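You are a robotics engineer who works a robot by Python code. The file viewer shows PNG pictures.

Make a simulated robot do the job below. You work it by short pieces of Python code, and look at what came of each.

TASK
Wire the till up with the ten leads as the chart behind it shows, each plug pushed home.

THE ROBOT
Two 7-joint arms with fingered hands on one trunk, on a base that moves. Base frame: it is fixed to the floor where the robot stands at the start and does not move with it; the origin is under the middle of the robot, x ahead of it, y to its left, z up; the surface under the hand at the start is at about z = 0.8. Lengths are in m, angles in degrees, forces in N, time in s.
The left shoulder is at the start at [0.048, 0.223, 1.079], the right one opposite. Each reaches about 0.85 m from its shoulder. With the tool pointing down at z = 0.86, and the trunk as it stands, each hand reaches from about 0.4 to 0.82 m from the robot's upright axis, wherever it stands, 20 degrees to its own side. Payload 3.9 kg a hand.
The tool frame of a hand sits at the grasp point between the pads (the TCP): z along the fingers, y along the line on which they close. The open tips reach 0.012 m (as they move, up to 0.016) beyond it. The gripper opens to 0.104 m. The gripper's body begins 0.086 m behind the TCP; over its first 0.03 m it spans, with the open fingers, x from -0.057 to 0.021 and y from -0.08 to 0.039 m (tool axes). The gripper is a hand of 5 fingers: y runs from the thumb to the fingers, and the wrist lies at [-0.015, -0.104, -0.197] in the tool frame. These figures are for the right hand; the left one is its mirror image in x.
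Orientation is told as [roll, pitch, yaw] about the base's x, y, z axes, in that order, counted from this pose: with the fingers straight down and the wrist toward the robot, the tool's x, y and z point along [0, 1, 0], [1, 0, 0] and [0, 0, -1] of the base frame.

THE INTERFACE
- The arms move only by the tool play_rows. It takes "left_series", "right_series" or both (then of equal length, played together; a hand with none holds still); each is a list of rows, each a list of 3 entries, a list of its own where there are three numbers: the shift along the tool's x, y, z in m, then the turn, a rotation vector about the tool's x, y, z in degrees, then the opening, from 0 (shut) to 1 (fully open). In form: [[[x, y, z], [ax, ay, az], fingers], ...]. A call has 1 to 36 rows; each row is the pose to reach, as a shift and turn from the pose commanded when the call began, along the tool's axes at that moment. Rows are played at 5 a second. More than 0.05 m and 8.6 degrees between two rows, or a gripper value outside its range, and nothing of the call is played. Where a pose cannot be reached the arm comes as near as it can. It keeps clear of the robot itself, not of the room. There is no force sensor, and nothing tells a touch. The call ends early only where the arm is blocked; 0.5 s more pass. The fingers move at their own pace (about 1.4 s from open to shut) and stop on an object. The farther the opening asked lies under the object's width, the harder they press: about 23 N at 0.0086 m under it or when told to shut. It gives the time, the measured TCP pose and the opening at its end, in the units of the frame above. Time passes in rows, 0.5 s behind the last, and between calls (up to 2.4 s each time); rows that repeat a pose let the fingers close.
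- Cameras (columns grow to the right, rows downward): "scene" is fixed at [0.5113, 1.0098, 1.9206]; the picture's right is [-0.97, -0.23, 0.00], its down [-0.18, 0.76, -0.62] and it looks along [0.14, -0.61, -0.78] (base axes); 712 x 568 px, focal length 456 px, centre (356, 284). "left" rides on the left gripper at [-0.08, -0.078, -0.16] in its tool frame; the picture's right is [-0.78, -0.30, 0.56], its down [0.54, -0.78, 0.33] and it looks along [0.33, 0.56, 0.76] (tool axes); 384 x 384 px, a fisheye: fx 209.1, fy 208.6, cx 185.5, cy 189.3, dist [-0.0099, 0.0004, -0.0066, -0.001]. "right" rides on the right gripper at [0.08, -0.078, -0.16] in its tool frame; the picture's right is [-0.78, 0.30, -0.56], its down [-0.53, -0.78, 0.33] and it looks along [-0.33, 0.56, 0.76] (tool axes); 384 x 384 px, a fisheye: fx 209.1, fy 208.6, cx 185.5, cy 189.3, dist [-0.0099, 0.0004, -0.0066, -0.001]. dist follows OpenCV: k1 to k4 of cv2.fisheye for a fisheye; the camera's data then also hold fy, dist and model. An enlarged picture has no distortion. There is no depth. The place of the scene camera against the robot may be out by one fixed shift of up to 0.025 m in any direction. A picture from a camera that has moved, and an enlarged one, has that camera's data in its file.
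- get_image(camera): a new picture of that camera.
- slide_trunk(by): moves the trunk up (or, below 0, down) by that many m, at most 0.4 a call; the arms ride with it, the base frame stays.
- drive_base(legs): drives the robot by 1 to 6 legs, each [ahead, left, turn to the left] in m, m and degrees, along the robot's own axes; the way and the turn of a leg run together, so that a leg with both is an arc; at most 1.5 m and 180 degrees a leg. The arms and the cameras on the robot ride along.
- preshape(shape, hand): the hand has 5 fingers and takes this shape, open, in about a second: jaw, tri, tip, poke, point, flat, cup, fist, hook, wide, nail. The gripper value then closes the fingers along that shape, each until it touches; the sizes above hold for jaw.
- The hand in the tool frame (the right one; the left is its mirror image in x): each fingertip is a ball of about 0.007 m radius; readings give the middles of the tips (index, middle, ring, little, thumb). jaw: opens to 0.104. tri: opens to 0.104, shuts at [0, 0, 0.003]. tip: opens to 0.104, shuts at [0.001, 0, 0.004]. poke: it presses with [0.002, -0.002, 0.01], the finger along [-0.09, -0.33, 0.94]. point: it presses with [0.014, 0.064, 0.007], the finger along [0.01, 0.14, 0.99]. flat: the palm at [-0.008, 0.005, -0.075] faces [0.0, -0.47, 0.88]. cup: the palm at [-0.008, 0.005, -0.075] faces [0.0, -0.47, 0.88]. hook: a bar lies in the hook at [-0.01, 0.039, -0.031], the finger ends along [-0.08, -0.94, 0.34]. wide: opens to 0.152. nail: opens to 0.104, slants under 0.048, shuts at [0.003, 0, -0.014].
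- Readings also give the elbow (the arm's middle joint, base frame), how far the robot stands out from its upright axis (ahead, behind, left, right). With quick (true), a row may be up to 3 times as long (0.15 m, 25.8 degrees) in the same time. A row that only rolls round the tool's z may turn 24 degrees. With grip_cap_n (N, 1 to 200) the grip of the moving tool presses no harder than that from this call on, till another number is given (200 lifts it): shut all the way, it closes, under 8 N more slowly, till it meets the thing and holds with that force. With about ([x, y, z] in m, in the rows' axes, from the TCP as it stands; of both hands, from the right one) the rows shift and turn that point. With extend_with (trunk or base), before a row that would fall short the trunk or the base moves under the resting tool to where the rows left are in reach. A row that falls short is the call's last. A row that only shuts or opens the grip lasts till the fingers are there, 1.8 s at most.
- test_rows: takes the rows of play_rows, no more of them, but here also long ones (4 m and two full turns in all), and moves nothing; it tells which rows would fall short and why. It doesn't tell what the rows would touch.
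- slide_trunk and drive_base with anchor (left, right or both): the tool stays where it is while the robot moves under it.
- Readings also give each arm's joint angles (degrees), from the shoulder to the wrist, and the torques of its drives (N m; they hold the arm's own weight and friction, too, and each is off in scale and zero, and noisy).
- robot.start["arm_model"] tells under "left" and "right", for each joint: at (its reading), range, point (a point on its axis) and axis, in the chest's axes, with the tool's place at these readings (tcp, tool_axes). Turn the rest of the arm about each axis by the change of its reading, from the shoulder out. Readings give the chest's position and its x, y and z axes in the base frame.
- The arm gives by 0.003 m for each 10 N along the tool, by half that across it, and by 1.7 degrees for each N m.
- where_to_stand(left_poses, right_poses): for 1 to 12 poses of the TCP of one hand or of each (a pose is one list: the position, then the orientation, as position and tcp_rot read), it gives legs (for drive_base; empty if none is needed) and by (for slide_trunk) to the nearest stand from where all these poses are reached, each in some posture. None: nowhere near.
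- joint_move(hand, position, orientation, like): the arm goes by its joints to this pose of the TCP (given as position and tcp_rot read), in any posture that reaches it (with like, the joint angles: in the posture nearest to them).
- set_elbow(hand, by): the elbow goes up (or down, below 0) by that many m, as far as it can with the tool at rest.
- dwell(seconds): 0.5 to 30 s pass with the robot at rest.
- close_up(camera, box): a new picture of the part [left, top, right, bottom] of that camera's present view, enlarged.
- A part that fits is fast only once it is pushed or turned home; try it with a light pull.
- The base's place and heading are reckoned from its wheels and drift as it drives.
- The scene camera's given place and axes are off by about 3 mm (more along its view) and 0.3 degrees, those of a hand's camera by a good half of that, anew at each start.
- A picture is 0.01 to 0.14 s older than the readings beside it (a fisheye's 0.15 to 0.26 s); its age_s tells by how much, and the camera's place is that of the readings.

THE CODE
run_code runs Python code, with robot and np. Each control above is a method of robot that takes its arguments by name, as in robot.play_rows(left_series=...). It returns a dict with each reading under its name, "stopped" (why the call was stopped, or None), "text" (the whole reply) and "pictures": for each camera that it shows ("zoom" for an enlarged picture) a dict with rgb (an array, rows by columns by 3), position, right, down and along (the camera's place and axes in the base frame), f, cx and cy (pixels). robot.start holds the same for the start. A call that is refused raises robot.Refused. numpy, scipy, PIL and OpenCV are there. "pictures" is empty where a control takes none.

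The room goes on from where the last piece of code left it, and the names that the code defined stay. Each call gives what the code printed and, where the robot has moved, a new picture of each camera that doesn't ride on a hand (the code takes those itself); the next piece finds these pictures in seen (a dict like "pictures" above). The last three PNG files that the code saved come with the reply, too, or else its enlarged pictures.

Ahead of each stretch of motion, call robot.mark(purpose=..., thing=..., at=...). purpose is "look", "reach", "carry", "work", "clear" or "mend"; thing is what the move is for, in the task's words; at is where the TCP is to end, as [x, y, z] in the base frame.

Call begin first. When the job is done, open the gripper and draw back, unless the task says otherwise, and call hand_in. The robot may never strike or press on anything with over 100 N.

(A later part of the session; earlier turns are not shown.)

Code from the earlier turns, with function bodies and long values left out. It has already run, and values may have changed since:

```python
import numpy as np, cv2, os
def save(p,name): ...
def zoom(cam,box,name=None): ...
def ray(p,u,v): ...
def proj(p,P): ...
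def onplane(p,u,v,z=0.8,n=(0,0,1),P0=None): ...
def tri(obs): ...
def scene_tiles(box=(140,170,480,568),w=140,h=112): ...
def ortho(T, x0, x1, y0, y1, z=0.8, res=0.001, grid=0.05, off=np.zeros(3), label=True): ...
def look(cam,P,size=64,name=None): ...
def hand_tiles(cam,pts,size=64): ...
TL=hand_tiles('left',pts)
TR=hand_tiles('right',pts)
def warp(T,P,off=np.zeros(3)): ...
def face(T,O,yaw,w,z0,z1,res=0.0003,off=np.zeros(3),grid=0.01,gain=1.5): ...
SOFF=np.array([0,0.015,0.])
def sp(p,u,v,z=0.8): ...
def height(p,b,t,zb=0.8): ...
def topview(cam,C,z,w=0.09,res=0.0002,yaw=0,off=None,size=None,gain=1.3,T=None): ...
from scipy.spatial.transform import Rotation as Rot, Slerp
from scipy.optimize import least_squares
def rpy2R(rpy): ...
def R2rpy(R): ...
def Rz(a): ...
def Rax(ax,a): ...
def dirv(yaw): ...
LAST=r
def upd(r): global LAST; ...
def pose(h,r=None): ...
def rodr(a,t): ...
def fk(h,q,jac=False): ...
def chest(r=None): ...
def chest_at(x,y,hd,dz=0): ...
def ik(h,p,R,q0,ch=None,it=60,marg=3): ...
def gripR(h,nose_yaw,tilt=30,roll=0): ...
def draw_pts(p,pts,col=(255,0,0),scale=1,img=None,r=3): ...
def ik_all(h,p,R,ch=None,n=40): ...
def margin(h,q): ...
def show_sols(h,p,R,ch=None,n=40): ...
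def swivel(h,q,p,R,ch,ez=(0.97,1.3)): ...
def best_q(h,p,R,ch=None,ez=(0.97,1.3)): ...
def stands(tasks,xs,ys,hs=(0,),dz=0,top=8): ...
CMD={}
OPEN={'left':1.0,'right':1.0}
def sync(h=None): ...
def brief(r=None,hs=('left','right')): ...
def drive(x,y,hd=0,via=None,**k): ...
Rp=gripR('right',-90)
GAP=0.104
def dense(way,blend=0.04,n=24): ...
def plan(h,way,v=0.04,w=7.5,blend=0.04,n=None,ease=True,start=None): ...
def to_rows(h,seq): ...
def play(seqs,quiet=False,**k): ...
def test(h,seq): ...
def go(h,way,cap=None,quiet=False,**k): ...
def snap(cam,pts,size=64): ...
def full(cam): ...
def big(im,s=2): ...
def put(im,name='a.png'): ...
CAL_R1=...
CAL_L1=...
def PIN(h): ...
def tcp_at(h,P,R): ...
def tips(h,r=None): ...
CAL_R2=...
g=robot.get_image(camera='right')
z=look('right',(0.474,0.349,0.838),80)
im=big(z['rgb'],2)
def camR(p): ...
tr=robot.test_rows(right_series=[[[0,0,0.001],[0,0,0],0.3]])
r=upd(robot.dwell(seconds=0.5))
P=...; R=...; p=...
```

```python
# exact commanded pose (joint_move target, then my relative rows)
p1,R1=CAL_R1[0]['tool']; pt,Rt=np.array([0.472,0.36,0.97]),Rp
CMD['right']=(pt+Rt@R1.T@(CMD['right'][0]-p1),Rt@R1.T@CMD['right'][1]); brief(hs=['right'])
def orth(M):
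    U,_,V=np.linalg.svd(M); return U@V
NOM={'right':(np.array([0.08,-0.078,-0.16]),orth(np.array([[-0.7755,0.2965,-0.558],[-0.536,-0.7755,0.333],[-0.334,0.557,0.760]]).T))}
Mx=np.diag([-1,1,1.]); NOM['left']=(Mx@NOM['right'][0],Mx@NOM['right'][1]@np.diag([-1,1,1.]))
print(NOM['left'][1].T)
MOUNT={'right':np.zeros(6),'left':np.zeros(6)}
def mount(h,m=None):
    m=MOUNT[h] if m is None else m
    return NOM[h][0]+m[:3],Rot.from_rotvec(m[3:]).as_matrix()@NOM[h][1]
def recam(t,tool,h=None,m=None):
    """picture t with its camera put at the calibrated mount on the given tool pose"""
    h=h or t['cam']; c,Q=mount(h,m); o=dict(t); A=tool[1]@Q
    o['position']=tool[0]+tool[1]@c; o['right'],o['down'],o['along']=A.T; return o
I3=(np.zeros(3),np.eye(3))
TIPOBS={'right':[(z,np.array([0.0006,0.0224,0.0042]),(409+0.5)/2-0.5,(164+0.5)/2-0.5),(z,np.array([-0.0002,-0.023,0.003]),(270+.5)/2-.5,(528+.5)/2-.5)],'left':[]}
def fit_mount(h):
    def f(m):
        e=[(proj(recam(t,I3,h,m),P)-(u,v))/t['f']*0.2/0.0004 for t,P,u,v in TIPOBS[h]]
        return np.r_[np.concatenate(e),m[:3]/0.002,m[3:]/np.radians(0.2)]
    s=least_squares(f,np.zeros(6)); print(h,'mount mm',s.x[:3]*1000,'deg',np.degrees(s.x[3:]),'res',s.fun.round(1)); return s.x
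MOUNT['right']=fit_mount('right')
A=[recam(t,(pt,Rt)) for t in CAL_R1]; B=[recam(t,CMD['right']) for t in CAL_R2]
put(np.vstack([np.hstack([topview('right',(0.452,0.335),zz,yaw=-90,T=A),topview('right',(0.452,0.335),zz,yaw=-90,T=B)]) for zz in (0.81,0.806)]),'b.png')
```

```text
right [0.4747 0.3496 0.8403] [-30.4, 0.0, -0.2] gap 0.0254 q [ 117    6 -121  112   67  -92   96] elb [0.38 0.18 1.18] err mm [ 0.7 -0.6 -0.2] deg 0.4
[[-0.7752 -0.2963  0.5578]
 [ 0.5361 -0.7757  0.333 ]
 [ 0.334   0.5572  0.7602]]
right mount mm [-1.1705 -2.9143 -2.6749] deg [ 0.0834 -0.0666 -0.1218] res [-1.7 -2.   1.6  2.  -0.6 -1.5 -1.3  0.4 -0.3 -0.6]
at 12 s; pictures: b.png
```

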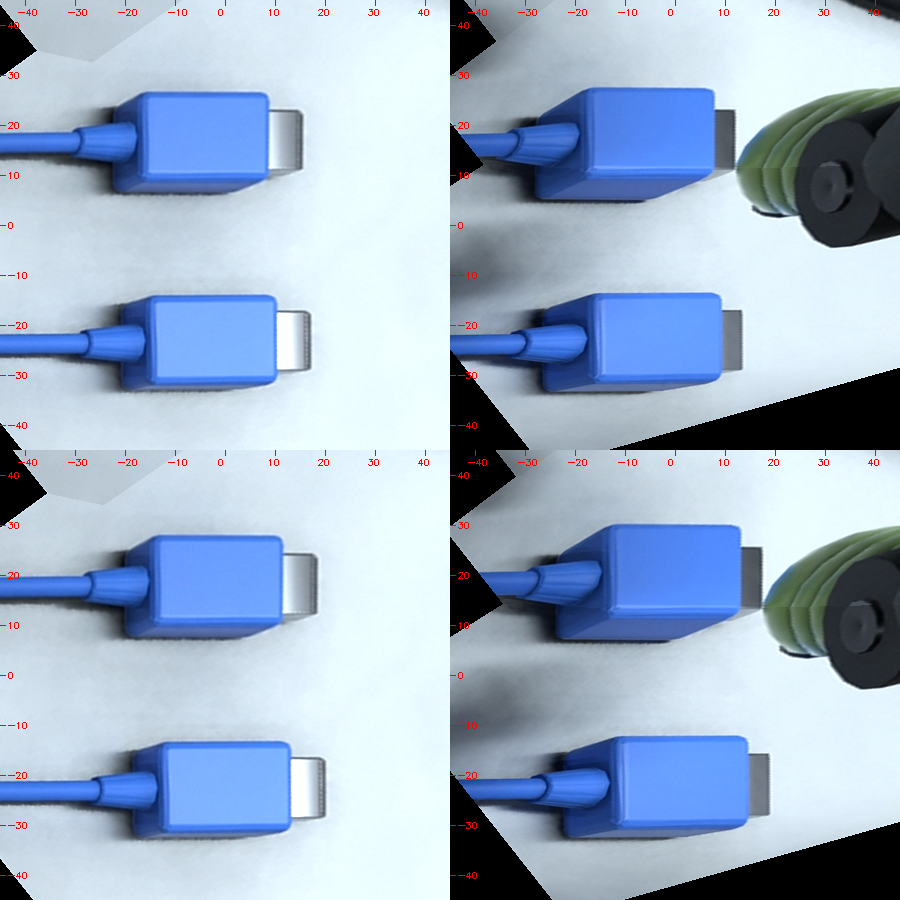

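```python
LOG=[]
def log(h): LOG.append((h,CMD[h],pose(h),full(h)['position'],np.array(LAST[h+'_fingertips']),LAST[h+'_finger_gap'],OPEN[h]))
G=tcp_at('right',[0.4705,0.3445,0.8072],Rp)
seq=plan('right',[(G,Rp,0.028/GAP)],v=0.012); seq+=[(G,Rp,0.0)]
r=play({'right':seq}); print(r['t'],np.array(r['right_fingertips'])[[0,4]])
def ownview(h,size=80,P=None,tool=None,s=2):
    tool=tool or CMD[h]
    z=look(h,tool[0]+tool[1]@PIN(h) if P is None else P,size); z['cam']=h
    return recam(z,tool)
z=ownview('right'); put(big(z['rgb'],2))
```

```text
right [0.4707 0.346  0.8128] [-30.1, -0.4, 0.0] gap 0.0089 q [ 113    7 -122  112   63  -92   99] elb [0.39 0.17 1.15] err mm [0.2 0.2 2.3] deg 0.4
14.1 [[-0.0004  0.0144  0.0041]
 [ 0.     -0.0146  0.0028]]
at 14 s; pictures: scene, a.png
```

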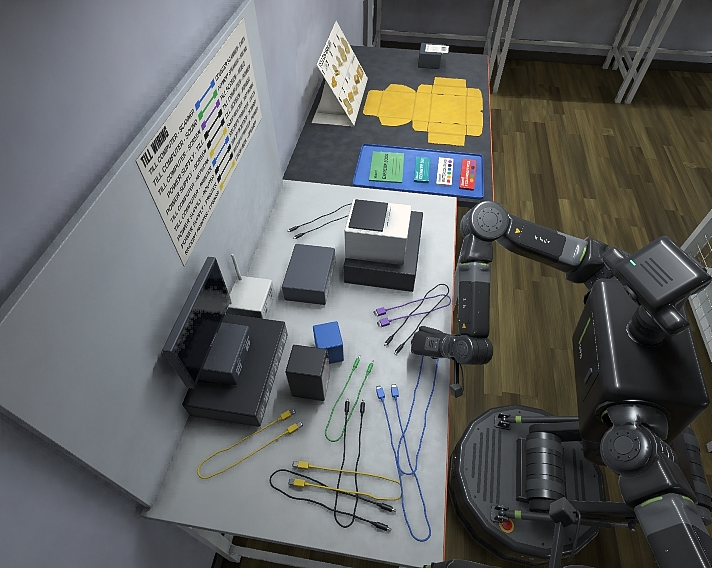

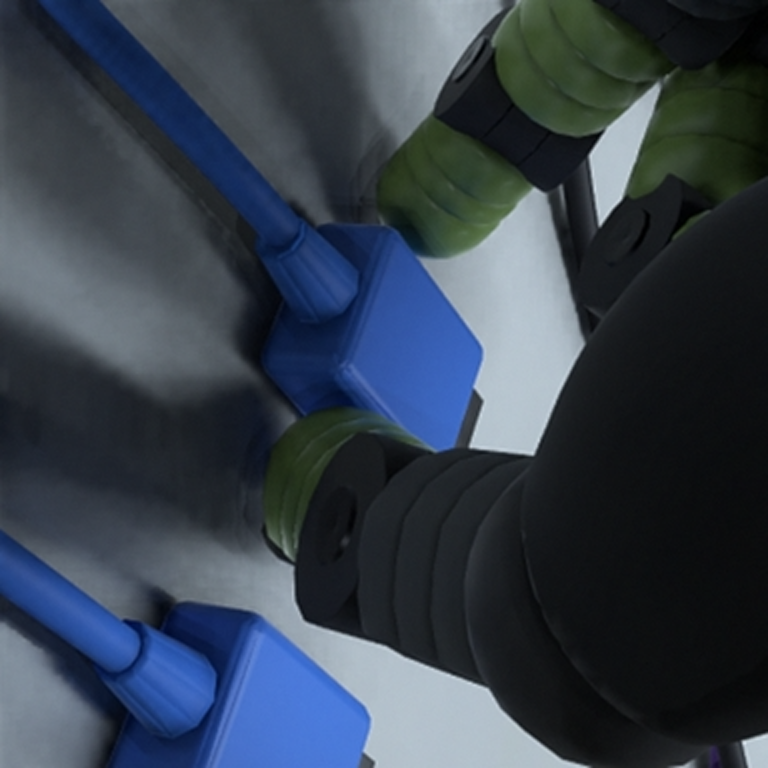

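```python
z=ownview('right',tool=pose('right')); im=big(z['rgb'],2)
def circ(im,z,P,r,s=2,col=(255,0,0)):
    u,v=(proj(z,P)+0.5)*s-0.5; cv2.circle(im,(int(round(u)),int(round(v))),int(round(s*z['f']*r/((P-z['position'])@z['along']))),col,1)
for T in tips('right')[[0,4]]: circ(im,z,T,0.007)
put(im)
print(robot.test_rows(right_series=[[[0,0,0],[0,0,0],0.0]])['text'])
print(LAST['right_joint torques'])
zl=look('left',(0.47,0.345,0.81),64); put(big(zl['rgb'],2),'b.png')
```

```text
every row is in reach
right fingertips at the last pose, as now bent (base frame): [[0.486, 0.343, 0.806], [0.467, 0.362, 0.856], [0.464, 0.352, 0.871], [0.463, 0.345, 0.881], [0.456, 0.344, 0.808]]
[12.57, 0.62, 4.76, 0.88, 0.35, 0.13, -0.01]
at 14 s; pictures: scene, a.png, b.png
```

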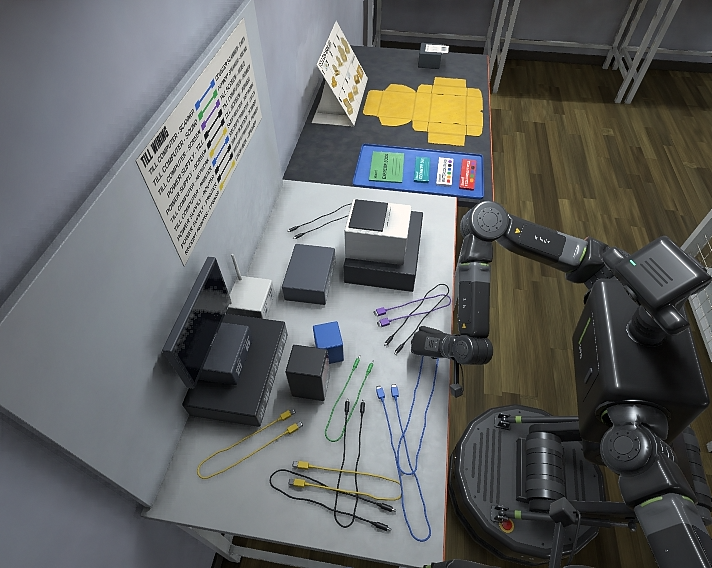

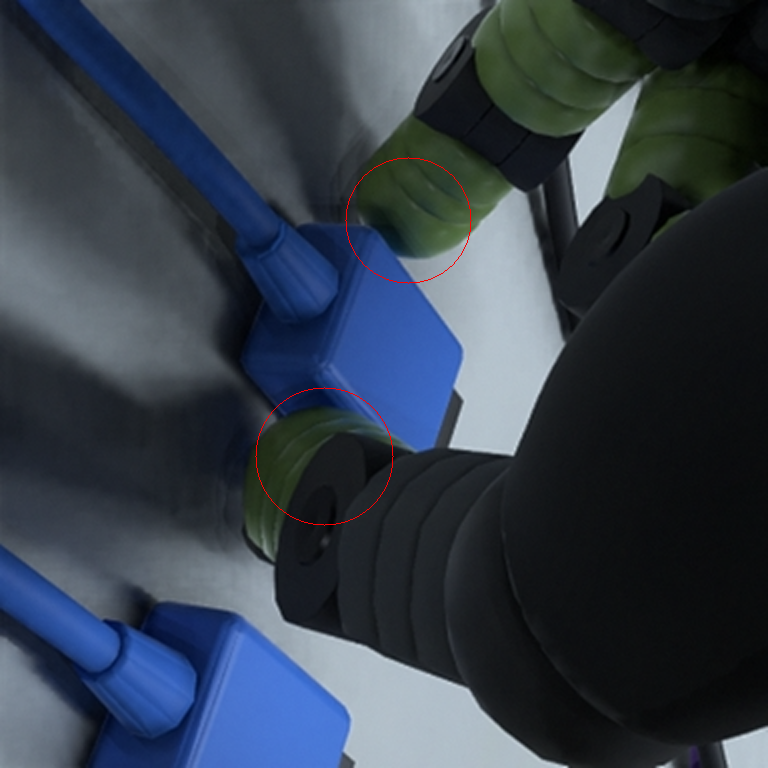

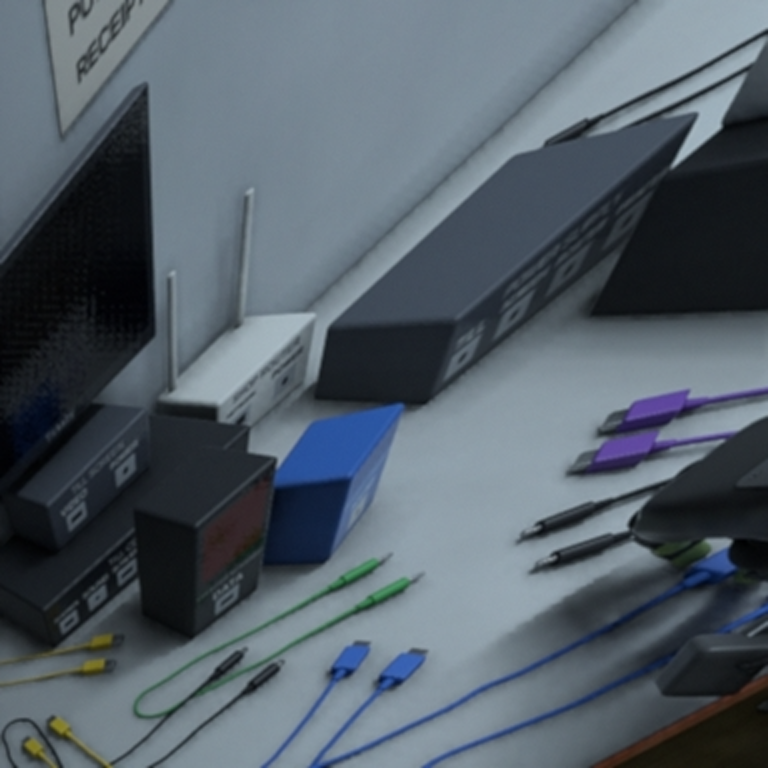

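```python
robot.mark(purpose='carry',thing='blue lead plug',at=[0.55,0.09,0.91])
r=go('right',[(G+[0,0,0.04],Rp,0)],v=0.015); print(np.array(r['right_fingertips'])[[0,4]], r['right_joint torques'])
z=ownview('right'); im=big(z['rgb'],2)
for T in tips('right')[[0,4]]: circ(im,z,T,0.007)
put(im)
```

```text
right [0.4709 0.3466 0.8507] [-30.0, 0.1, -0.2] gap 0.0102 q [ 117    8 -118  113   67  -94   95] elb [0.38 0.17 1.18] err mm [0.4 0.8 0.2] deg 0.2
[[ 0.0017  0.0126  0.0055]
 [ 0.     -0.0146  0.0028]] [15.63, 1.45, 6.34, -0.91, -0.64, -0.76, -0.01]
at 16 s; pictures: scene, a.png
```

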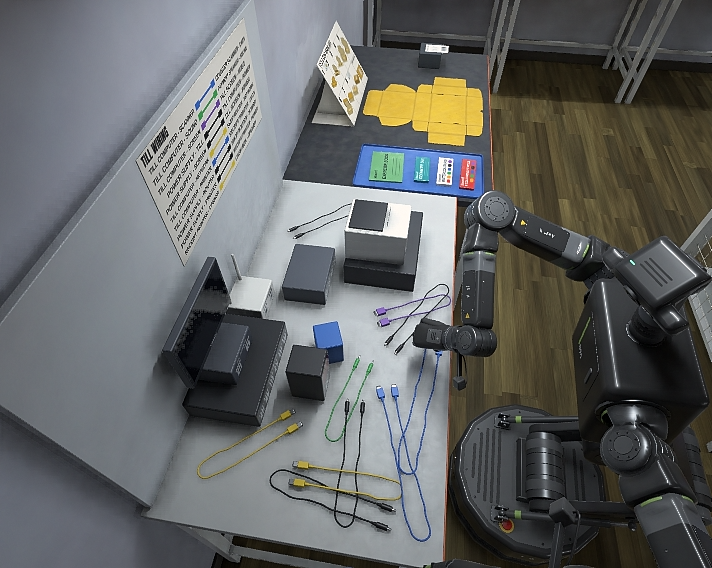

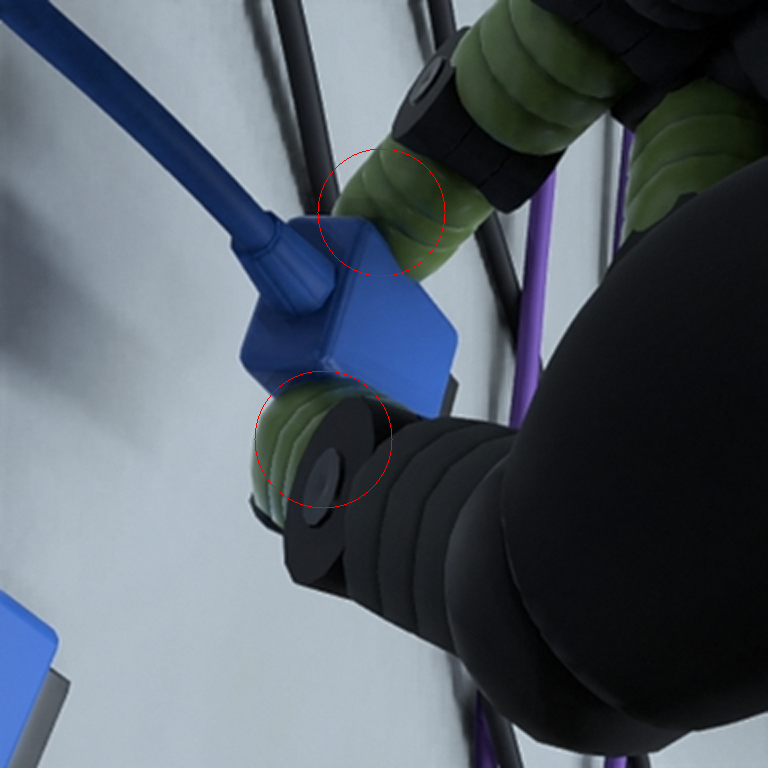

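```python
from scipy.spatial import ConvexHull
DIM={'blue':dict(L=.026,w=.0085,h=.0048,r=.0012,Lr=.010,r1=.0037,r2=.0027,Ln=.009,wn=.006,hn=.00225,round=False),
 'purple':dict(L=.026,w=.0108,h=.0052,r=.0012,Lr=.010,r1=.0039,r2=.0028,Ln=.009,wn=.007,hn=.00225,round=False),
 'yellow':dict(L=.026,w=.0075,h=.0062,r=.0012,Lr=.010,r1=.0042,r2=.0028,Ln=.012,wn=.0058,hn=.004,round=False),
 'black':dict(L=.026,w=.006,h=.006,r=.0012,Lr=.010,r1=.0043,r2=.0028,Ln=.009,wn=.00275,hn=.00275,round=True),
 'green':dict(L=.026,w=.0055,h=.0055,r=.0012,Lr=.010,r1=.004,r2=.0026,Ln=.013,wn=.00175,hn=.00175,round=True)}
_a=np.linspace(0,2*np.pi,24,endpoint=False); _ring=np.stack([0*_a,np.cos(_a),np.sin(_a)],1)
_oct=np.array([[i,j,k] for i in (0,.5,1) for j in (0,.5,1) for k in (0,.5,1) if max(i,j,k)==1]); _oct/=np.linalg.norm(_oct,axis=1)[:,None]
def rbox(x0,x1,w,h,r):
    return np.concatenate([np.array([x1-r if a>0 else x0+r,b*(w-r),c*(h-r)])+r*_oct*[a,b,c] for a in (1,-1) for b in (1,-1) for c in (1,-1)])
def rcyl(x0,x1,R,r0,r1):
    o=[]
    for t in np.radians([0,30,60,90]):
        o+=[_ring*(R-r1+r1*np.cos(t))+[x1-r1+r1*np.sin(t),0,0],_ring*(R-r0+r0*np.cos(t))+[x0+r0-r0*np.sin(t),0,0]]
    return np.concatenate(o)
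def parts(d):
    body=rcyl(-d['L'],0,d['w'],d['r'],d['r']) if d['round'] else rbox(-d['L'],0,d['w'],d['h'],d['r'])
    rel=np.concatenate([_ring*d['r1']+[-d['L'],0,0],_ring*d['r2']+[-d['L']-d['Lr'],0,0]])
    nose=rcyl(0,d['Ln'],d['wn'],1e-5,d['wn']*0.9) if d['round'] else rbox(-0.0003,d['Ln'],d['wn'],d['hn'],0.0003)
    return [body,rel,nose]
def sdist(uv,pts):
    E=ConvexHull(uv).equations; return (pts@E[:,:2].T+E[:,2]).max(1)
HUE={'blue':(100,122),'purple':(124,150),'yellow':(17,34),'green':(52,82)}
def cmask(rgb,kind,thr=None):
    b=cv2.GaussianBlur(np.ascontiguousarray(rgb),(0,0),0.7); hsv=cv2.cvtColor(b,cv2.COLOR_RGB2HSV)
    if kind=='black': return hsv[...,2]<(thr or 75)
    lo,hi=HUE[kind]; return (hsv[...,0]>=lo)&(hsv[...,0]<=hi)&(hsv[...,1]>(thr or (125 if kind=='blue' else 95)))&(hsv[...,2]>22)
def bpts(mask):
    m=big(mask.astype(np.float32),2); m=cv2.GaussianBlur(m,(0,0),1.5)>0.5
    m=cv2.morphologyEx(m.astype(np.uint8),cv2.MORPH_CLOSE,np.ones((5,5),np.uint8))
    cs,_=cv2.findContours(m,cv2.RETR_LIST,cv2.CHAIN_APPROX_NONE); cs=[c[:,0,:] for c in cs if len(c)>60]
    if not cs: return np.zeros((0,2))
    P=np.concatenate(cs)[::3].astype(float); H,W=m.shape
    P=P[(P[:,0]>2)&(P[:,1]>2)&(P[:,0]<W-3)&(P[:,1]<H-3)]
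    return (P+0.5)/2-0.5
def outline(im,z,T,d,s=2,col=(255,60,0)):
    for k,pp in enumerate(parts(d)):
        uv=(proj(z,T[0]+pp@T[1].T)+0.5)*s-0.5; hull=uv[ConvexHull(uv).vertices]
        cv2.polylines(im,[np.round(hull*16).astype(np.int32)],True,col if k<2 else (255,255,0),1,cv2.LINE_AA,4)
    return im
def mv(T,x): return (T[0]+T[1]@x[:3],T[1]@Rot.from_rotvec(x[3:6]).as_matrix())
def fit_plug(views,T0,kind,prior=None,free=(),gates=(0.003,0.0015,0.0008,0.0005),sig=(.004,.004,.004,.3,.3,.3),extra=None):
    """views: list of (picture, boundary points); T0: plug pose (front face middle, axes)"""
    d0=dict(DIM[kind]); x=np.zeros(6+len(free))
    def dd(x):
        d=dict(d0)
        for i,k in enumerate(free): d[k]=d0[k]+x[6+i]
        return d
    def res(x,sel=None):
        T=mv(T0,x); pp=parts(dd(x)); out=[]
        for i,(z,B) in enumerate(views):
            B=B if sel is None else B[sel[i]]; k=((T[0]-z['position'])@z['along'])/z['f']
            out.append(np.minimum(sdist(proj(z,T[0]+pp[0]@T[1].T),B),sdist(proj(z,T[0]+pp[1]@T[1].T),B))*k if len(B) else np.zeros(0))
        return out
    for g in gates:
        sel=[np.abs(e)<g for e in res(x)]
        def f(x):
            e=np.concatenate(res(x,sel)); c=g/2.5; e=np.sign(e)*c*np.sqrt(np.log1p((e/c)**2))/0.0006
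            pr=[e,x[:6]/np.array(sig),x[6:]/0.001]
            if prior: pr.append(prior(mv(T0,x)))
            if extra: pr.append(extra(mv(T0,x)))
            return np.concatenate(pr)
        x=least_squares(f,x,x_scale=[.001]*3+[.05]*3+[.001]*len(free),max_nfev=30).x
    e=np.concatenate(res(x,sel)); 
    return mv(T0,x),dd(x),sel,(len(e),round(float(e.std()*1000),2))
def showfit(views,T,d,sel=None,s=2,gain=1.2):
    ims=[]
    for i,(z,B) in enumerate(views):
        im=np.clip(big(z['rgb'],s)*gain,0,255).astype(np.uint8); outline(im,z,T,d,s)
        if sel is not None:
            for u,v in B[sel[i]]: cv2.circle(im,(int((u+.5)*s),int((v+.5)*s)),0,(0,255,255),1)
        ims.append(im)
    H=min(i.shape[0] for i in ims); return np.hstack([i[:H] for i in ims])
# sizes from the second blue plug, seen from two places
V=[(t,bpts(cmask(t['rgb'],'blue'))) for t in (A[0],B[0])]
T_,d_,sel,q=fit_plug(V,(np.array([0.4305,0.325,0.8048]),Rz(-90)),'blue',free=('L','w','h','r1','r2','Lr','r'))
print(T_[0],Rot.from_matrix(T_[1]).as_euler('xyz',degrees=True),{k:round(v*1000,2) for k,v in d_.items()},q)
put(showfit(V,T_,d_,sel,1.6))
```

```text
[0.4303 0.3232 0.8042] [ -0.0683  -5.998  -89.7916] {'L': np.float64(26.11), 'w': np.float64(9.12), 'h': np.float64(5.2), 'r': np.float64(1.78), 'Lr': np.float64(10.57), 'r1': np.float64(5.02), 'r2': np.float64(3.2), 'Ln': 9.0, 'wn': 6.0, 'hn': 2.25, 'round': 0} (355, 0.16)
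at 16 s; pictures: a.png
```

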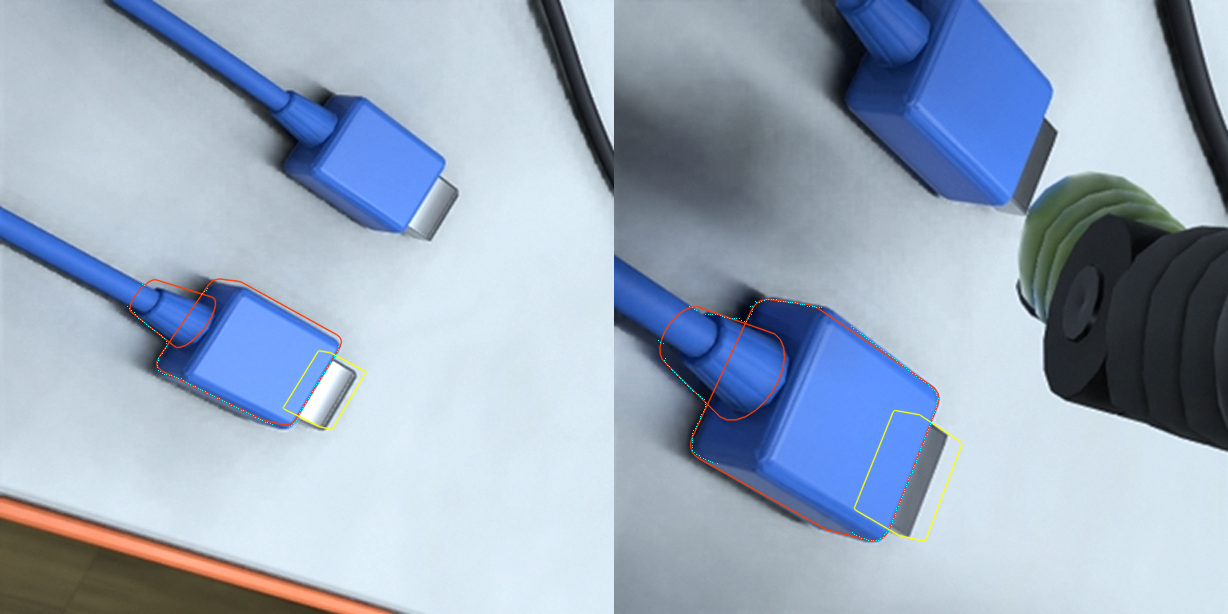

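```python
def chroma(rgb,kind):
    b=cv2.GaussianBlur(np.ascontiguousarray(rgb).astype(np.float32),(0,0),0.6); R_,G_,B_=b[...,0],b[...,1],b[...,2]; m=b.max(2)+25
    return {'blue':(B_-0.5*(R_+G_))/m,'purple':(0.6*B_+0.4*R_-G_)/m,'yellow':(0.5*(R_+G_)-B_)/m,'green':(G_-0.5*(R_+B_))/m,'black':1-b.max(2)/160}[kind]
ims=[cv2.applyColorMap(np.clip(chroma(t['rgb'],'blue')*400,0,255).astype(np.uint8),cv2.COLORMAP_JET)[...,::-1] for t in (A[0],B[0],z)]
put(np.hstack(ims))
for t,pp in ((B[0],[(60,270),(150,260),(90,230),(110,215),(45,245),(35,240),(100,325)]),(z,[(140,180),(190,170),(160,120),(110,170)])):
    print([(tuple(t['rgb'][v,u]),round(float(chroma(t['rgb'],'blue')[v,u]),2)) for u,v in pp])
```

```text
[((np.uint8(23), np.uint8(44), np.uint8(97)), 0.52), ((np.uint8(78), np.uint8(123), np.uint8(212)), 0.47), ((np.uint8(59), np.uint8(104), np.uint8(192)), 0.51), ((np.uint8(12), np.uint8(29), np.uint8(71)), 0.53), ((np.uint8(63), np.uint8(70), np.uint8(87)), 0.18), ((np.uint8(110), np.uint8(122), np.uint8(138)), 0.13), ((np.uint8(137), np.uint8(148), np.uint8(156)), 0.07)]
[((np.uint8(25), np.uint8(45), np.uint8(88)), 0.47), ((np.uint8(50), np.uint8(88), np.uint8(165)), 0.5), ((np.uint8(18), np.uint8(31), np.uint8(63)), 0.43), ((np.uint8(170), np.uint8(184), np.uint8(193)), 0.07)]
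at 16 s; pictures: a.png
```

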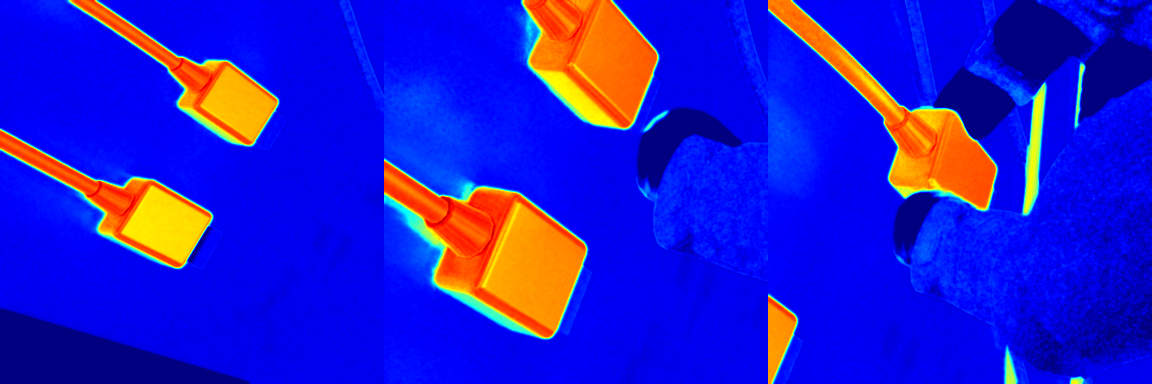

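```python
from scipy.ndimage import map_coordinates
def edges(rgb,kind,cmin=0.24,dmin=0.10,gmin=2.5):
    f=cv2.GaussianBlur(np.ascontiguousarray(rgb).astype(np.float32),(0,0),1.0); f=np.sqrt(f+4)*16
    gx=cv2.Sobel(f,cv2.CV_32F,1,0)/8; gy=cv2.Sobel(f,cv2.CV_32F,0,1)/8
    a=(gx*gx).sum(2); b=(gx*gy).sum(2); c=(gy*gy).sum(2)
    lam=np.sqrt((a+c)/2+np.sqrt(((a-c)/2)**2+b*b)); th=0.5*np.arctan2(2*b,a-c)
    v,u=np.nonzero(lam>gmin); nx,ny=np.cos(th[v,u]),np.sin(th[v,u])
    S=lambda im,k:map_coordinates(im,[v+k*ny,u+k*nx],order=1,mode='nearest')
    m0,m1,m2=lam[v,u],S(lam,1),S(lam,-1); ch=chroma(rgb,kind); c1,c2=S(ch,2.5),S(ch,-2.5)
    if kind=='black': cmin=0.45
    ok=(m0>=m1)&(m0>m2)&(np.maximum(c1,c2)>cmin)&(np.abs(c1-c2)>dmin)
    t=np.clip(0.5*(m2-m1)/np.minimum(m1+m2-2*m0,-1e-6),-.6,.6); sg=np.where(c1<c2,1,-1)
    return np.stack([u+t*nx,v+t*ny,nx*sg,ny*sg],1)[ok]
def sdn(uv,B):
    E=ConvexHull(uv).equations; D=B[:,:2]@E[:,:2].T+E[:,2]; i=D.argmax(1); return D[np.arange(len(B)),i],(E[i,:2]*B[:,2:]).sum(1)
def fit_plug(views,T0,kind,prior=None,free=(),gates=(0.004,0.002,0.001,0.0005),sig=(.004,.004,.004,.3,.3,.3),shift=0):
    d0=dict(DIM[kind]); nf=len(free); nv=len(views); x=np.zeros(6+nf+2*nv)
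    views=[(z,B[np.linalg.norm(B[:,:2]-proj(z,T0[0]-T0[1][:,0]*0.018),axis=1)<0.03*z['f']/((T0[0]-z['position'])@z['along'])]) for z,B in views]
    def dd(x):
        d=dict(d0)
        for i,k in enumerate(free): d[k]=d0[k]+x[6+i]
        return d
    def res(x,sel=None):
        T=mv(T0,x); pp=parts(dd(x)); out=[]; al=[]
        for i,(z,B) in enumerate(views):
            B=B if sel is None else B[sel[i]]; k=((T[0]-z['position'])@z['along'])/z['f']; s=x[6+nf+2*i:8+nf+2*i]/k*(1 if shift and i else 0)
            a,an=sdn(proj(z,T[0]+pp[0]@T[1].T)+s,B); b,bn=sdn(proj(z,T[0]+pp[1]@T[1].T)+s,B)
            out.append(np.minimum(a,b)*k); al.append(np.where(a<b,an,bn))
        return out,al
    for g in gates:
        E,Al=res(x); sel=[(np.abs(e)<g)&(a>(0.75 if g>0.0015 else 0.9)) for e,a in zip(E,Al)]
        def f(x):
            e=np.concatenate(res(x,sel)[0]); c=g/2.5; e=np.sign(e)*c*np.sqrt(np.log1p((e/c)**2))/0.0006
            pr=[e,x[:6]/np.array(sig),x[6:6+nf]/0.001,x[6+nf:]/(shift or 1)]
            if prior: pr.append(prior(mv(T0,x)))
            return np.concatenate(pr)
        x=least_squares(f,x,x_scale=[.001]*3+[.05]*3+[.001]*(nf+2*nv),max_nfev=30).x
    e=np.concatenate(res(x,sel)[0]); T=mv(T0,x); V=[]
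    for i,(z,B) in enumerate(views):
        z=dict(z); k=((T[0]-z['position'])@z['along'])/z['f']
        if shift and i: z['cx']+=x[6+nf+2*i]/k; z['cy']+=x[7+nf+2*i]/k
        V.append((z,B[sel[i]]))
    return T,dd(x),V,(len(e),round(float(e.std()*1000),2),(x[8+nf:]*1000).round(1))
def showfit(V,T,d,s=2,gain=1.2,crop=None):
    ims=[]
    for z,B in V:
        ss=s if crop is None else crop/(0.07*z['f']/((T[0]-z['position'])@z['along']))
        im=np.clip(big(z['rgb'],ss)*gain,0,255).astype(np.uint8); outline(im,z,T,d,ss)
        for u,v in B[:,:2]: cv2.circle(im,(int((u+.5)*ss),int((v+.5)*ss)),0,(0,255,255),1)
        if crop: im=cv2.getRectSubPix(im,(crop,crop),tuple(float(round(a)) for a in (proj(z,T[0]-0.011*T[1][:,0])+.5)*ss))
        ims.append(im)
    H=min(i.shape[0] for i in ims); return np.hstack([i[:H] for i in ims])
def eul(R): return Rot.from_matrix(R).as_euler('xyz',degrees=True).round(1)
DIM['blue']['Ln']=0.0075
V=[(t,edges(t['rgb'],'blue')) for t in (B[0],A[0])]
T_,d_,V,q=fit_plug(V,(np.array([0.4305,0.325,0.8048]),Rz(-90)),'blue',free=('L','w','h','r1','r2','Lr','r'),shift=0.0007)
print(T_[0],eul(T_[1]),{k:round(float(v)*1000,2) for k,v in d_.items()},q)
put(showfit(V,T_,d_,crop=600))
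```

```text
[0.4299 0.3249 0.8046] [ -0.3  -0.9 -89.9] {'L': 25.49, 'w': 8.94, 'h': 5.27, 'r': 0.74, 'Lr': 10.15, 'r1': 3.92, 'r2': 2.91, 'Ln': 7.5, 'wn': 6.0, 'hn': 2.25, 'round': 0.0} (802, 0.11, array([0.3, 0.9]))
at 16 s; pictures: a.png
```

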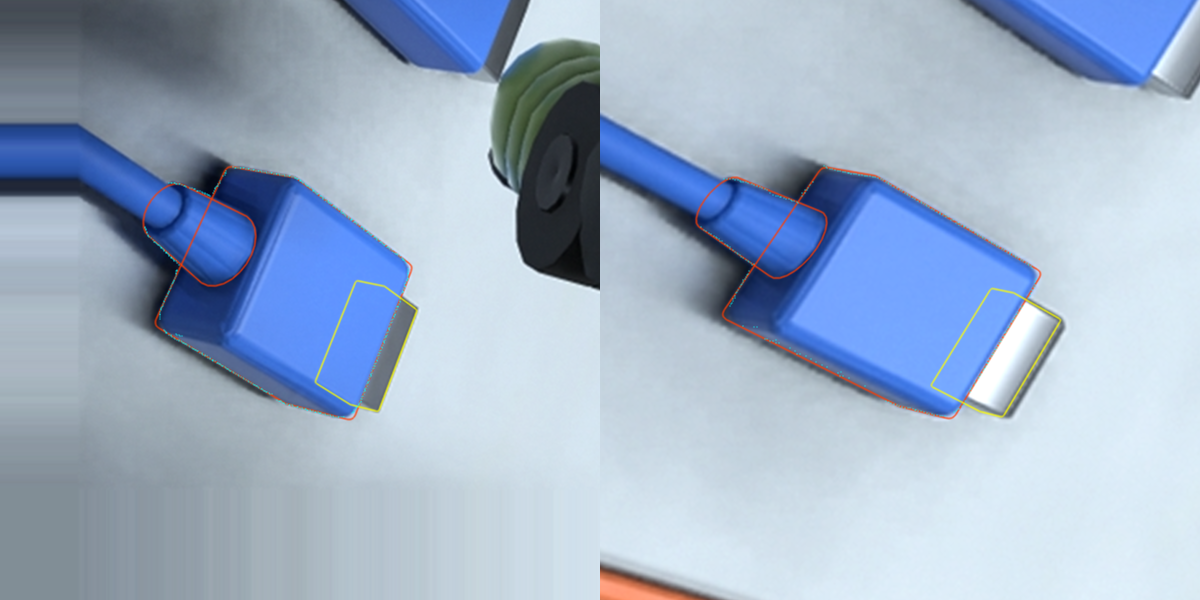

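```python
DIM['blue'].update(r=0.0016,Ln=0.008,w=0.009,h=0.0055,r1=0.0039,r2=0.0029)
V=[(t,edges(t['rgb'],'blue')) for t in (B[0],A[0])]
T_,d_,V,q=fit_plug(V,T_,'blue',free=('L','w','h'),shift=0.0007)
print(T_[0],eul(T_[1]),{k:round(float(v)*1000,2) for k,v in d_.items()},q)
def compose(A_,B_): return (A_[0]+A_[1]@B_[0],A_[1]@B_[1])
def inv(A_): return (-A_[1].T@A_[0],A_[1].T)
PLUG={}
def inhand(h,kind,T0=None,back=0.018,tilt=30,name='a.png',starts=(0,10,-10),more=()):
    """pose of the held plug in the tool frame, from the hand's own camera"""
    z=ownview(h,70); zt=recam(z,I3); E=edges(z['rgb'],kind); tp=np.array(LAST[h+'_fingertips'])[[0,4]]; mid=tp.mean(0)
    if T0 is None:
        Rr=gripR(h,0,tilt).T; T0=(mid+Rr[:,0]*back+Rr[:,2]*-0.001,Rr)
    def prior(T):
        m=T[1].T@(mid-T[0]); o=[m[1]/0.0005,T[1][1,0]/0.05]
        o.append(T[1][1,2]/(0.001 if DIM[kind]['round'] else 0.08))
        return np.array(o)
    best=None
    for a in starts:
        Q=Rax([0,1,0],a); Ts=(mid+Q@(T0[0]-mid),Q@T0[1])
        o=fit_plug([(zt,E)]+[(recam_rel(t,h),edges(t['rgb'],kind)) for t in more],Ts,kind,prior=prior,shift=0.002)
        if best is None or o[3][0]>best[3][0]: best=o
    T,d,V,q=best; PLUG[h]=T; W=compose(CMD[h],T)
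    print('pinch in plug frame mm',(T[1].T@(mid-T[0])*1000).round(1),'plug in base',W[0],'rpy',eul(W[1]),q)
    if name: put(showfit(V,T,d,crop=560,gain=1.5),name)
    return T
def recam_rel(t,h):
    P,R=CMD[h]; o=dict(t); o['position']=R.T@(t['position']-P)
    for k in ('right','down','along'): o[k]=R.T@t[k]
    return o
T=inhand('right','blue')
```

```text
[0.4299 0.3249 0.8048] [ -0.4  -1.  -89.9] {'L': 25.82, 'w': 9.05, 'h': 5.58, 'r': 1.6, 'Lr': 10.0, 'r1': 3.9, 'r2': 2.9, 'Ln': 8.0, 'wn': 6.0, 'hn': 2.25, 'round': 0.0} (810, 0.11, array([0.3, 0.9]))
pinch in plug frame mm [-17.7  -0.2   2.2] plug in base [0.4699 0.3268 0.8442] rpy [ -3.6   0.2 -88.8] (322, 0.15, array([], dtype=float64))
at 16 s; pictures: a.png
```

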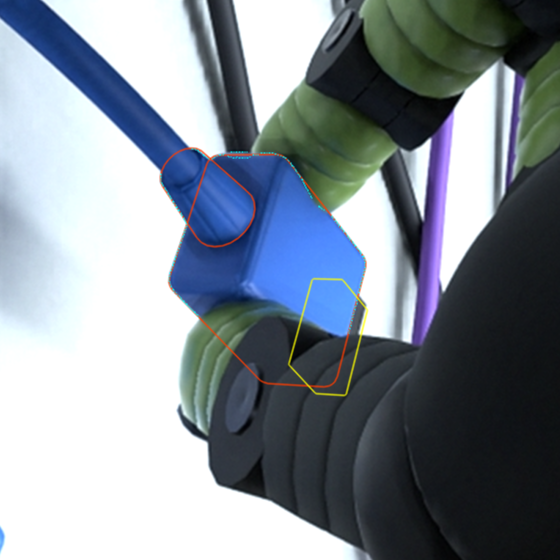

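```python
def tool_for(h,front,nose_yaw,pitch=0,roll=0):
    """tool pose that puts the held plug's front face middle at front"""
    return compose((np.array(front,float),Rot.from_euler('xyz',[roll,pitch,nose_yaw],degrees=True).as_matrix()),inv(PLUG[h]))
SOCK={'P.DATA':(np.array([0.577,0.093,0.907]),4.0)}
S_,y_=SOCK['P.DATA']
Tt=tool_for('right',S_-dirv(y_)*0.03+[0,0,0.03],y_)
Rm=gripR('right',-55)
seq=plan('right',[([0.48,0.29,0.93],gripR('right',-70),0),(Tt[0]+[-0.02,0.04,0.005],gripR('right',-12),0),(Tt[0],Tt[1],0)])
print(len(seq),test('right',seq))
play({'right':seq})
```

```text
15 every row is in reach
right fingertips at the last pose, as now bent (base frame): [[0.53, 0.103, 0.94], [0.506, 0.084, 0.998], [0.518, 0.079, 1.012], [0.526, 0.079, 1.022], [0.53, 0.075, 0.94]]
right [0.5278 0.0892 0.9435] [-30.1, -3.8, 92.7] gap 0.0112 q [ 123   77 -114   99  133  -55  -93] elb [ 0.16 -0.12  1.11] err mm [-0.3 -1.   0.2] deg 0.2
at 20 s; pictures: scene
```

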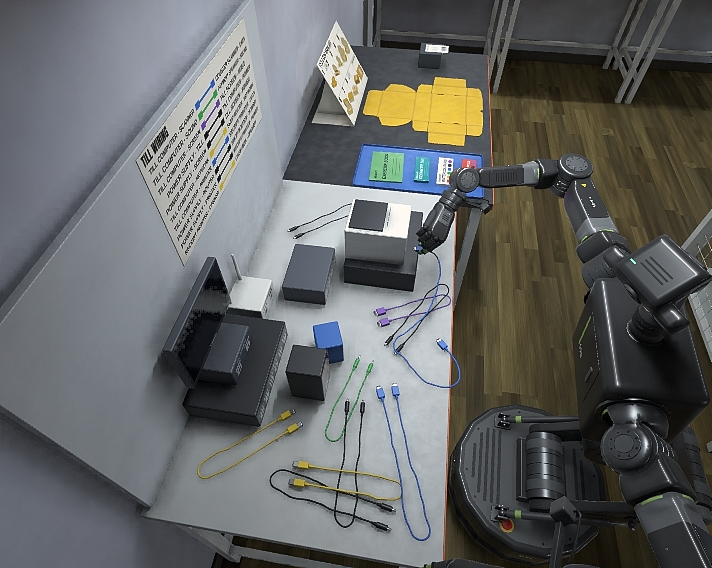

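```python
log('right')
T=inhand('right','blue',T0=PLUG['right'],starts=(0,),name='c.png')
z=ownview('right',110,P=S_+[-0.015,0,0.01]); put(draw_pts(z,[S_],scale=2))
zs=look('scene',np.array([0.52,0.08,0.97])-SOFF,118); zs['position']=zs['position']+SOFF
im=np.clip(big(zs['rgb'],1.3)*1.5,0,255).astype(np.uint8); outline(im,zs,compose(CMD['right'],PLUG['right']),DIM['blue'],1.3); put(im,'b.png')
```

```text
pinch in plug frame mm [-17.7  -0.3   2.8] plug in base [0.5467 0.0902 0.9374] rpy [-0.8 -2.   0.7] (360, 0.2, array([], dtype=float64))
at 20 s; pictures: c.png, a.png, b.png
```

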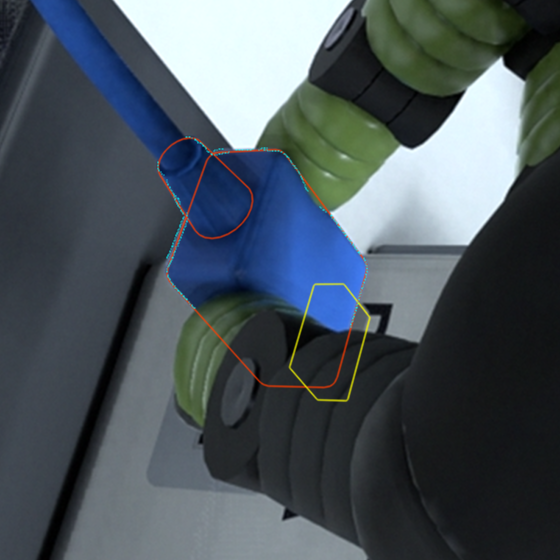

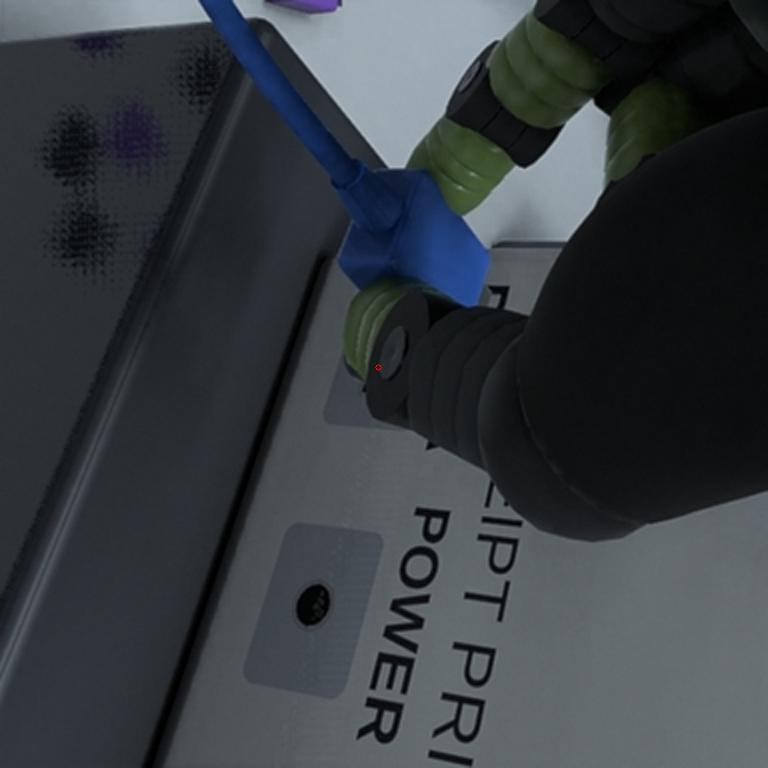

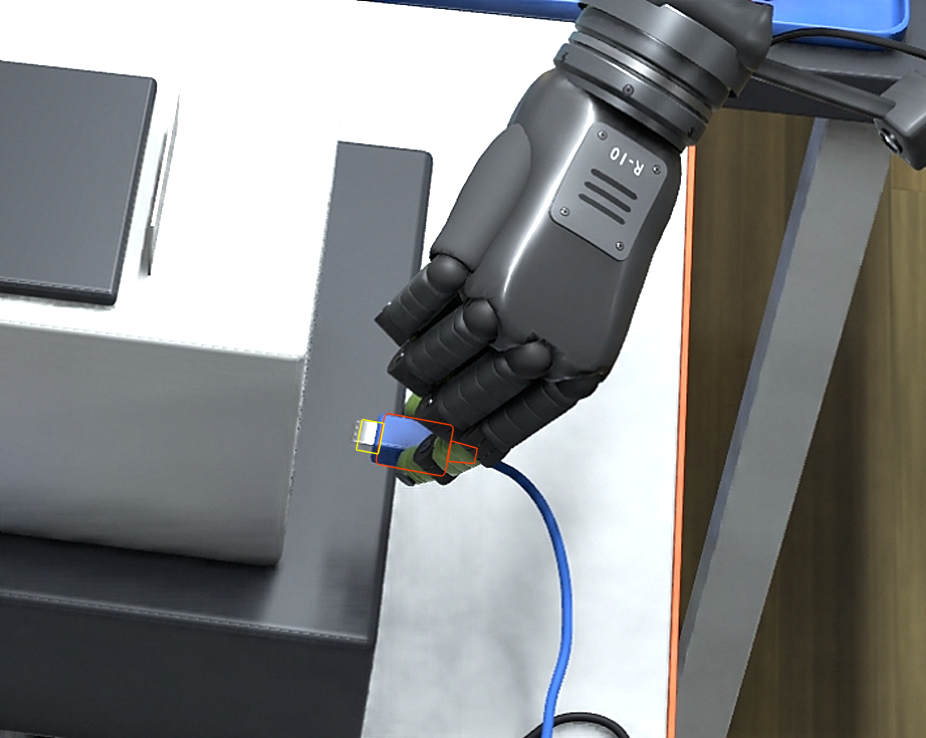

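```python
HOLE={'blue':(.0069,.003),'purple':(.0078,.003),'yellow':(.00675,.0047),'black':(.0035,),'green':(.0025,)}
PLATE=[.0133,.0102]
def sock_pts(kind,plate=True,hole=True):
    P=[];N=[];K=[]
    def rect(a,b,m,k):
        for s in np.arange(-a+m,a-m+1e-6,0.0005):
            for g in (1,-1): P.append((s,g*b)); N.append((0,g)); K.append(k)
        for s in np.arange(-b+m,b-m+1e-6,0.0005):
            for g in (1,-1): P.append((g*a,s)); N.append((g,0)); K.append(k)
    if plate: rect(*PLATE,0.002,0)
    if hole:
        H=HOLE[kind]
        if len(H)==2: rect(*H,0.0005,1)
        else:
            for a in np.linspace(0,2*np.pi,44,endpoint=False): P.append((H[0]*np.cos(a),H[0]*np.sin(a))); N.append((np.cos(a),np.sin(a))); K.append(1)
    return np.array(P),np.array(N,float),np.array(K)
def rect_img(T,S,yaw,hw,hh,res):
    r=-dirv(yaw+90); s=np.arange(-round(hw/res),round(hw/res)+1)*res; t=np.arange(-round(hh/res),round(hh/res)+1)*res; A_,B_=np.meshgrid(s,t)
    return warp(T,S+A_[...,None]*r-B_[...,None]*np.array([0,0,1.]))
def find_sock(T,S,yaw,kind,rng_=0.006,plate=True,hole=True,scales=(1,),res=0.0001,pol=0):
    """socket middle on the plane through S; returns point, score, picture"""
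    hw,hh=PLATE[0]+rng_+0.002,PLATE[1]+rng_+0.002
    im=rect_img(T,S,yaw,hw,hh,res); g=np.log(im.astype(np.float32).mean(2)+12); g=cv2.GaussianBlur(g,(0,0),2.0)
    gx=cv2.Sobel(g,cv2.CV_32F,1,0)/8; gy=cv2.Sobel(g,cv2.CV_32F,0,1)/8
    P,N,K=sock_pts(kind,plate,hole); n=int(rng_/res); cy,cx=(np.array(g.shape)-1)//2; best=None
    for sc in scales:
        acc=np.zeros((2*n+1,2*n+1),np.float32)
        for (a,b),(nx,ny),k in zip(P,N,K):
            u=cx+int(round(a*sc/res)); v=cy+int(round(b*sc/res)); sl=(slice(v-n,v+n+1),slice(u-n,u+n+1))
            d=gx[sl]*nx+gy[sl]*ny; o=np.abs(gx[sl]*ny-gy[sl]*nx); d=d if k else (np.abs(d) if pol==0 else -pol*d)
            acc+=np.sqrt(np.clip(d-o,0,0.25))
        acc=cv2.GaussianBlur(acc,(0,0),1.0); v,u=np.unravel_index(acc.argmax(),acc.shape)
        if best is None or acc[v,u]>best[0]: best=(acc[v,u],(u-n)*res,(v-n)*res,sc)
    _,a,b,sc=best; X=S-a*dirv(yaw+90)-[0,0,b]
    im=np.clip(im*min(3,150/max(im.mean(),1)),0,255).astype(np.uint8)
    for (p,q) in P: cv2.circle(im,(cx+int(round((a+p*sc)/res)),cy+int(round((b+q*sc)/res))),0,(255,0,0),1)
    return X,(round(float(best[0])/len(P),3),round(float(sc),3)),im
def shots(h,pts,size=64,tool=None):
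    out=[]
    for P in pts:
        z=look(h,P,size); z['cam']=h; z['tool']=tool or CMD[h]; out.append(recam(z,z['tool']))
    return out
r_=-dirv(4+90)
Z=shots('right',[S_+r_*k for k in (0,0.046,0.092)])
ims=[]
for k,kind in zip((0,0.046,0.092),('blue','black','yellow')):
    X,q,im=find_sock(Z,S_+r_*k,4,kind,scales=np.arange(0.97,1.031,0.005) if k else (1,)); print(kind,X,q); ims.append(im)
put(np.hstack(ims))
# plug as the scene camera sees it
W=compose(CMD['right'],PLUG['right'])
zo=ownview('right',70)
T_,d_,V,q=fit_plug([(zo,edges(zo['rgb'],'blue')),(zs,edges(zs['rgb'],'blue'))],W,'blue',shift=0.003,sig=(.001,.001,.001,.1,.1,.1))
print(T_[0],eul(T_[1]),q); put(showfit(V,T_,d_,crop=560),'b.png')
```

```text
blue [0.5769 0.0944 0.9079] (0.086, 1.0)
black [0.58   0.0496 0.9082] (0.194, 1.005)
yellow [0.5832 0.0045 0.9083] (0.248, 1.005)
[0.547  0.0904 0.9373] [-1.  -2.3  0.6] (423, 0.19, array([-1.8, -0.1]))
at 20 s; pictures: a.png, b.png
```

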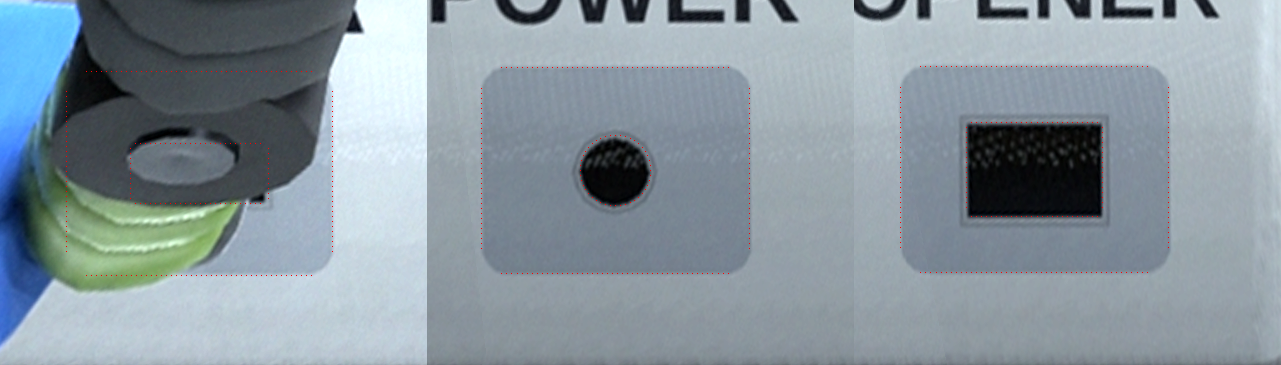

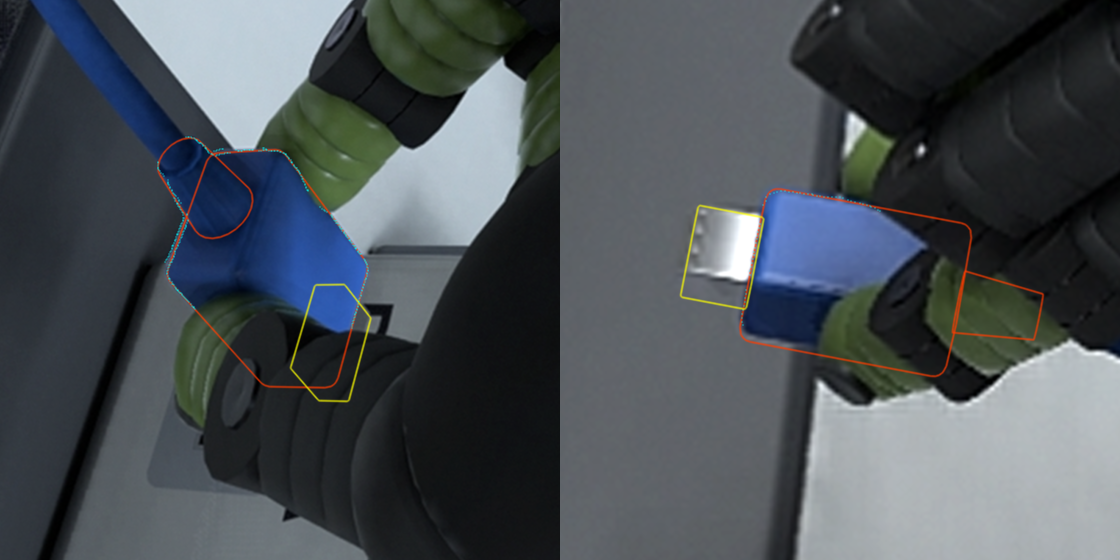

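```python
PLUG['right']=compose(inv(CMD['right']),T_)
S_=np.array([0.5761,0.0941,0.9086]); y_=4.0
def tool_tip(h,kind,S,yaw,gap,pitch=0,roll=0,d=(0,0)):
    """nose tip gap before the socket's mouth, on the plug's own axis; d: left, up"""
    Q=Rot.from_euler('xyz',[roll,pitch,yaw],degrees=True).as_matrix()
    return compose((S+d[0]*dirv(yaw+90)+[0,0,d[1]]-Q[:,0]*(gap+DIM[kind]['Ln']),Q),inv(PLUG[h]))
Ta=tool_tip('right','blue',S_,y_,0.014,-7); Tb=tool_tip('right','blue',S_,y_,0.003,-7)
go('right',[(Ta[0],Ta[1],0,0.008),(Tb[0],Tb[1],0)],v=0.015)
```

```text
right [0.5466 0.0926 0.9116] [-34.8, -4.5, 96.7] gap 0.0112 q [ 116   75 -113   95  139  -50 -108] elb [ 0.17 -0.12  1.1 ] err mm [ 0.7  0.8 -0.1] deg 0.1
at 21 s; pictures: scene
```

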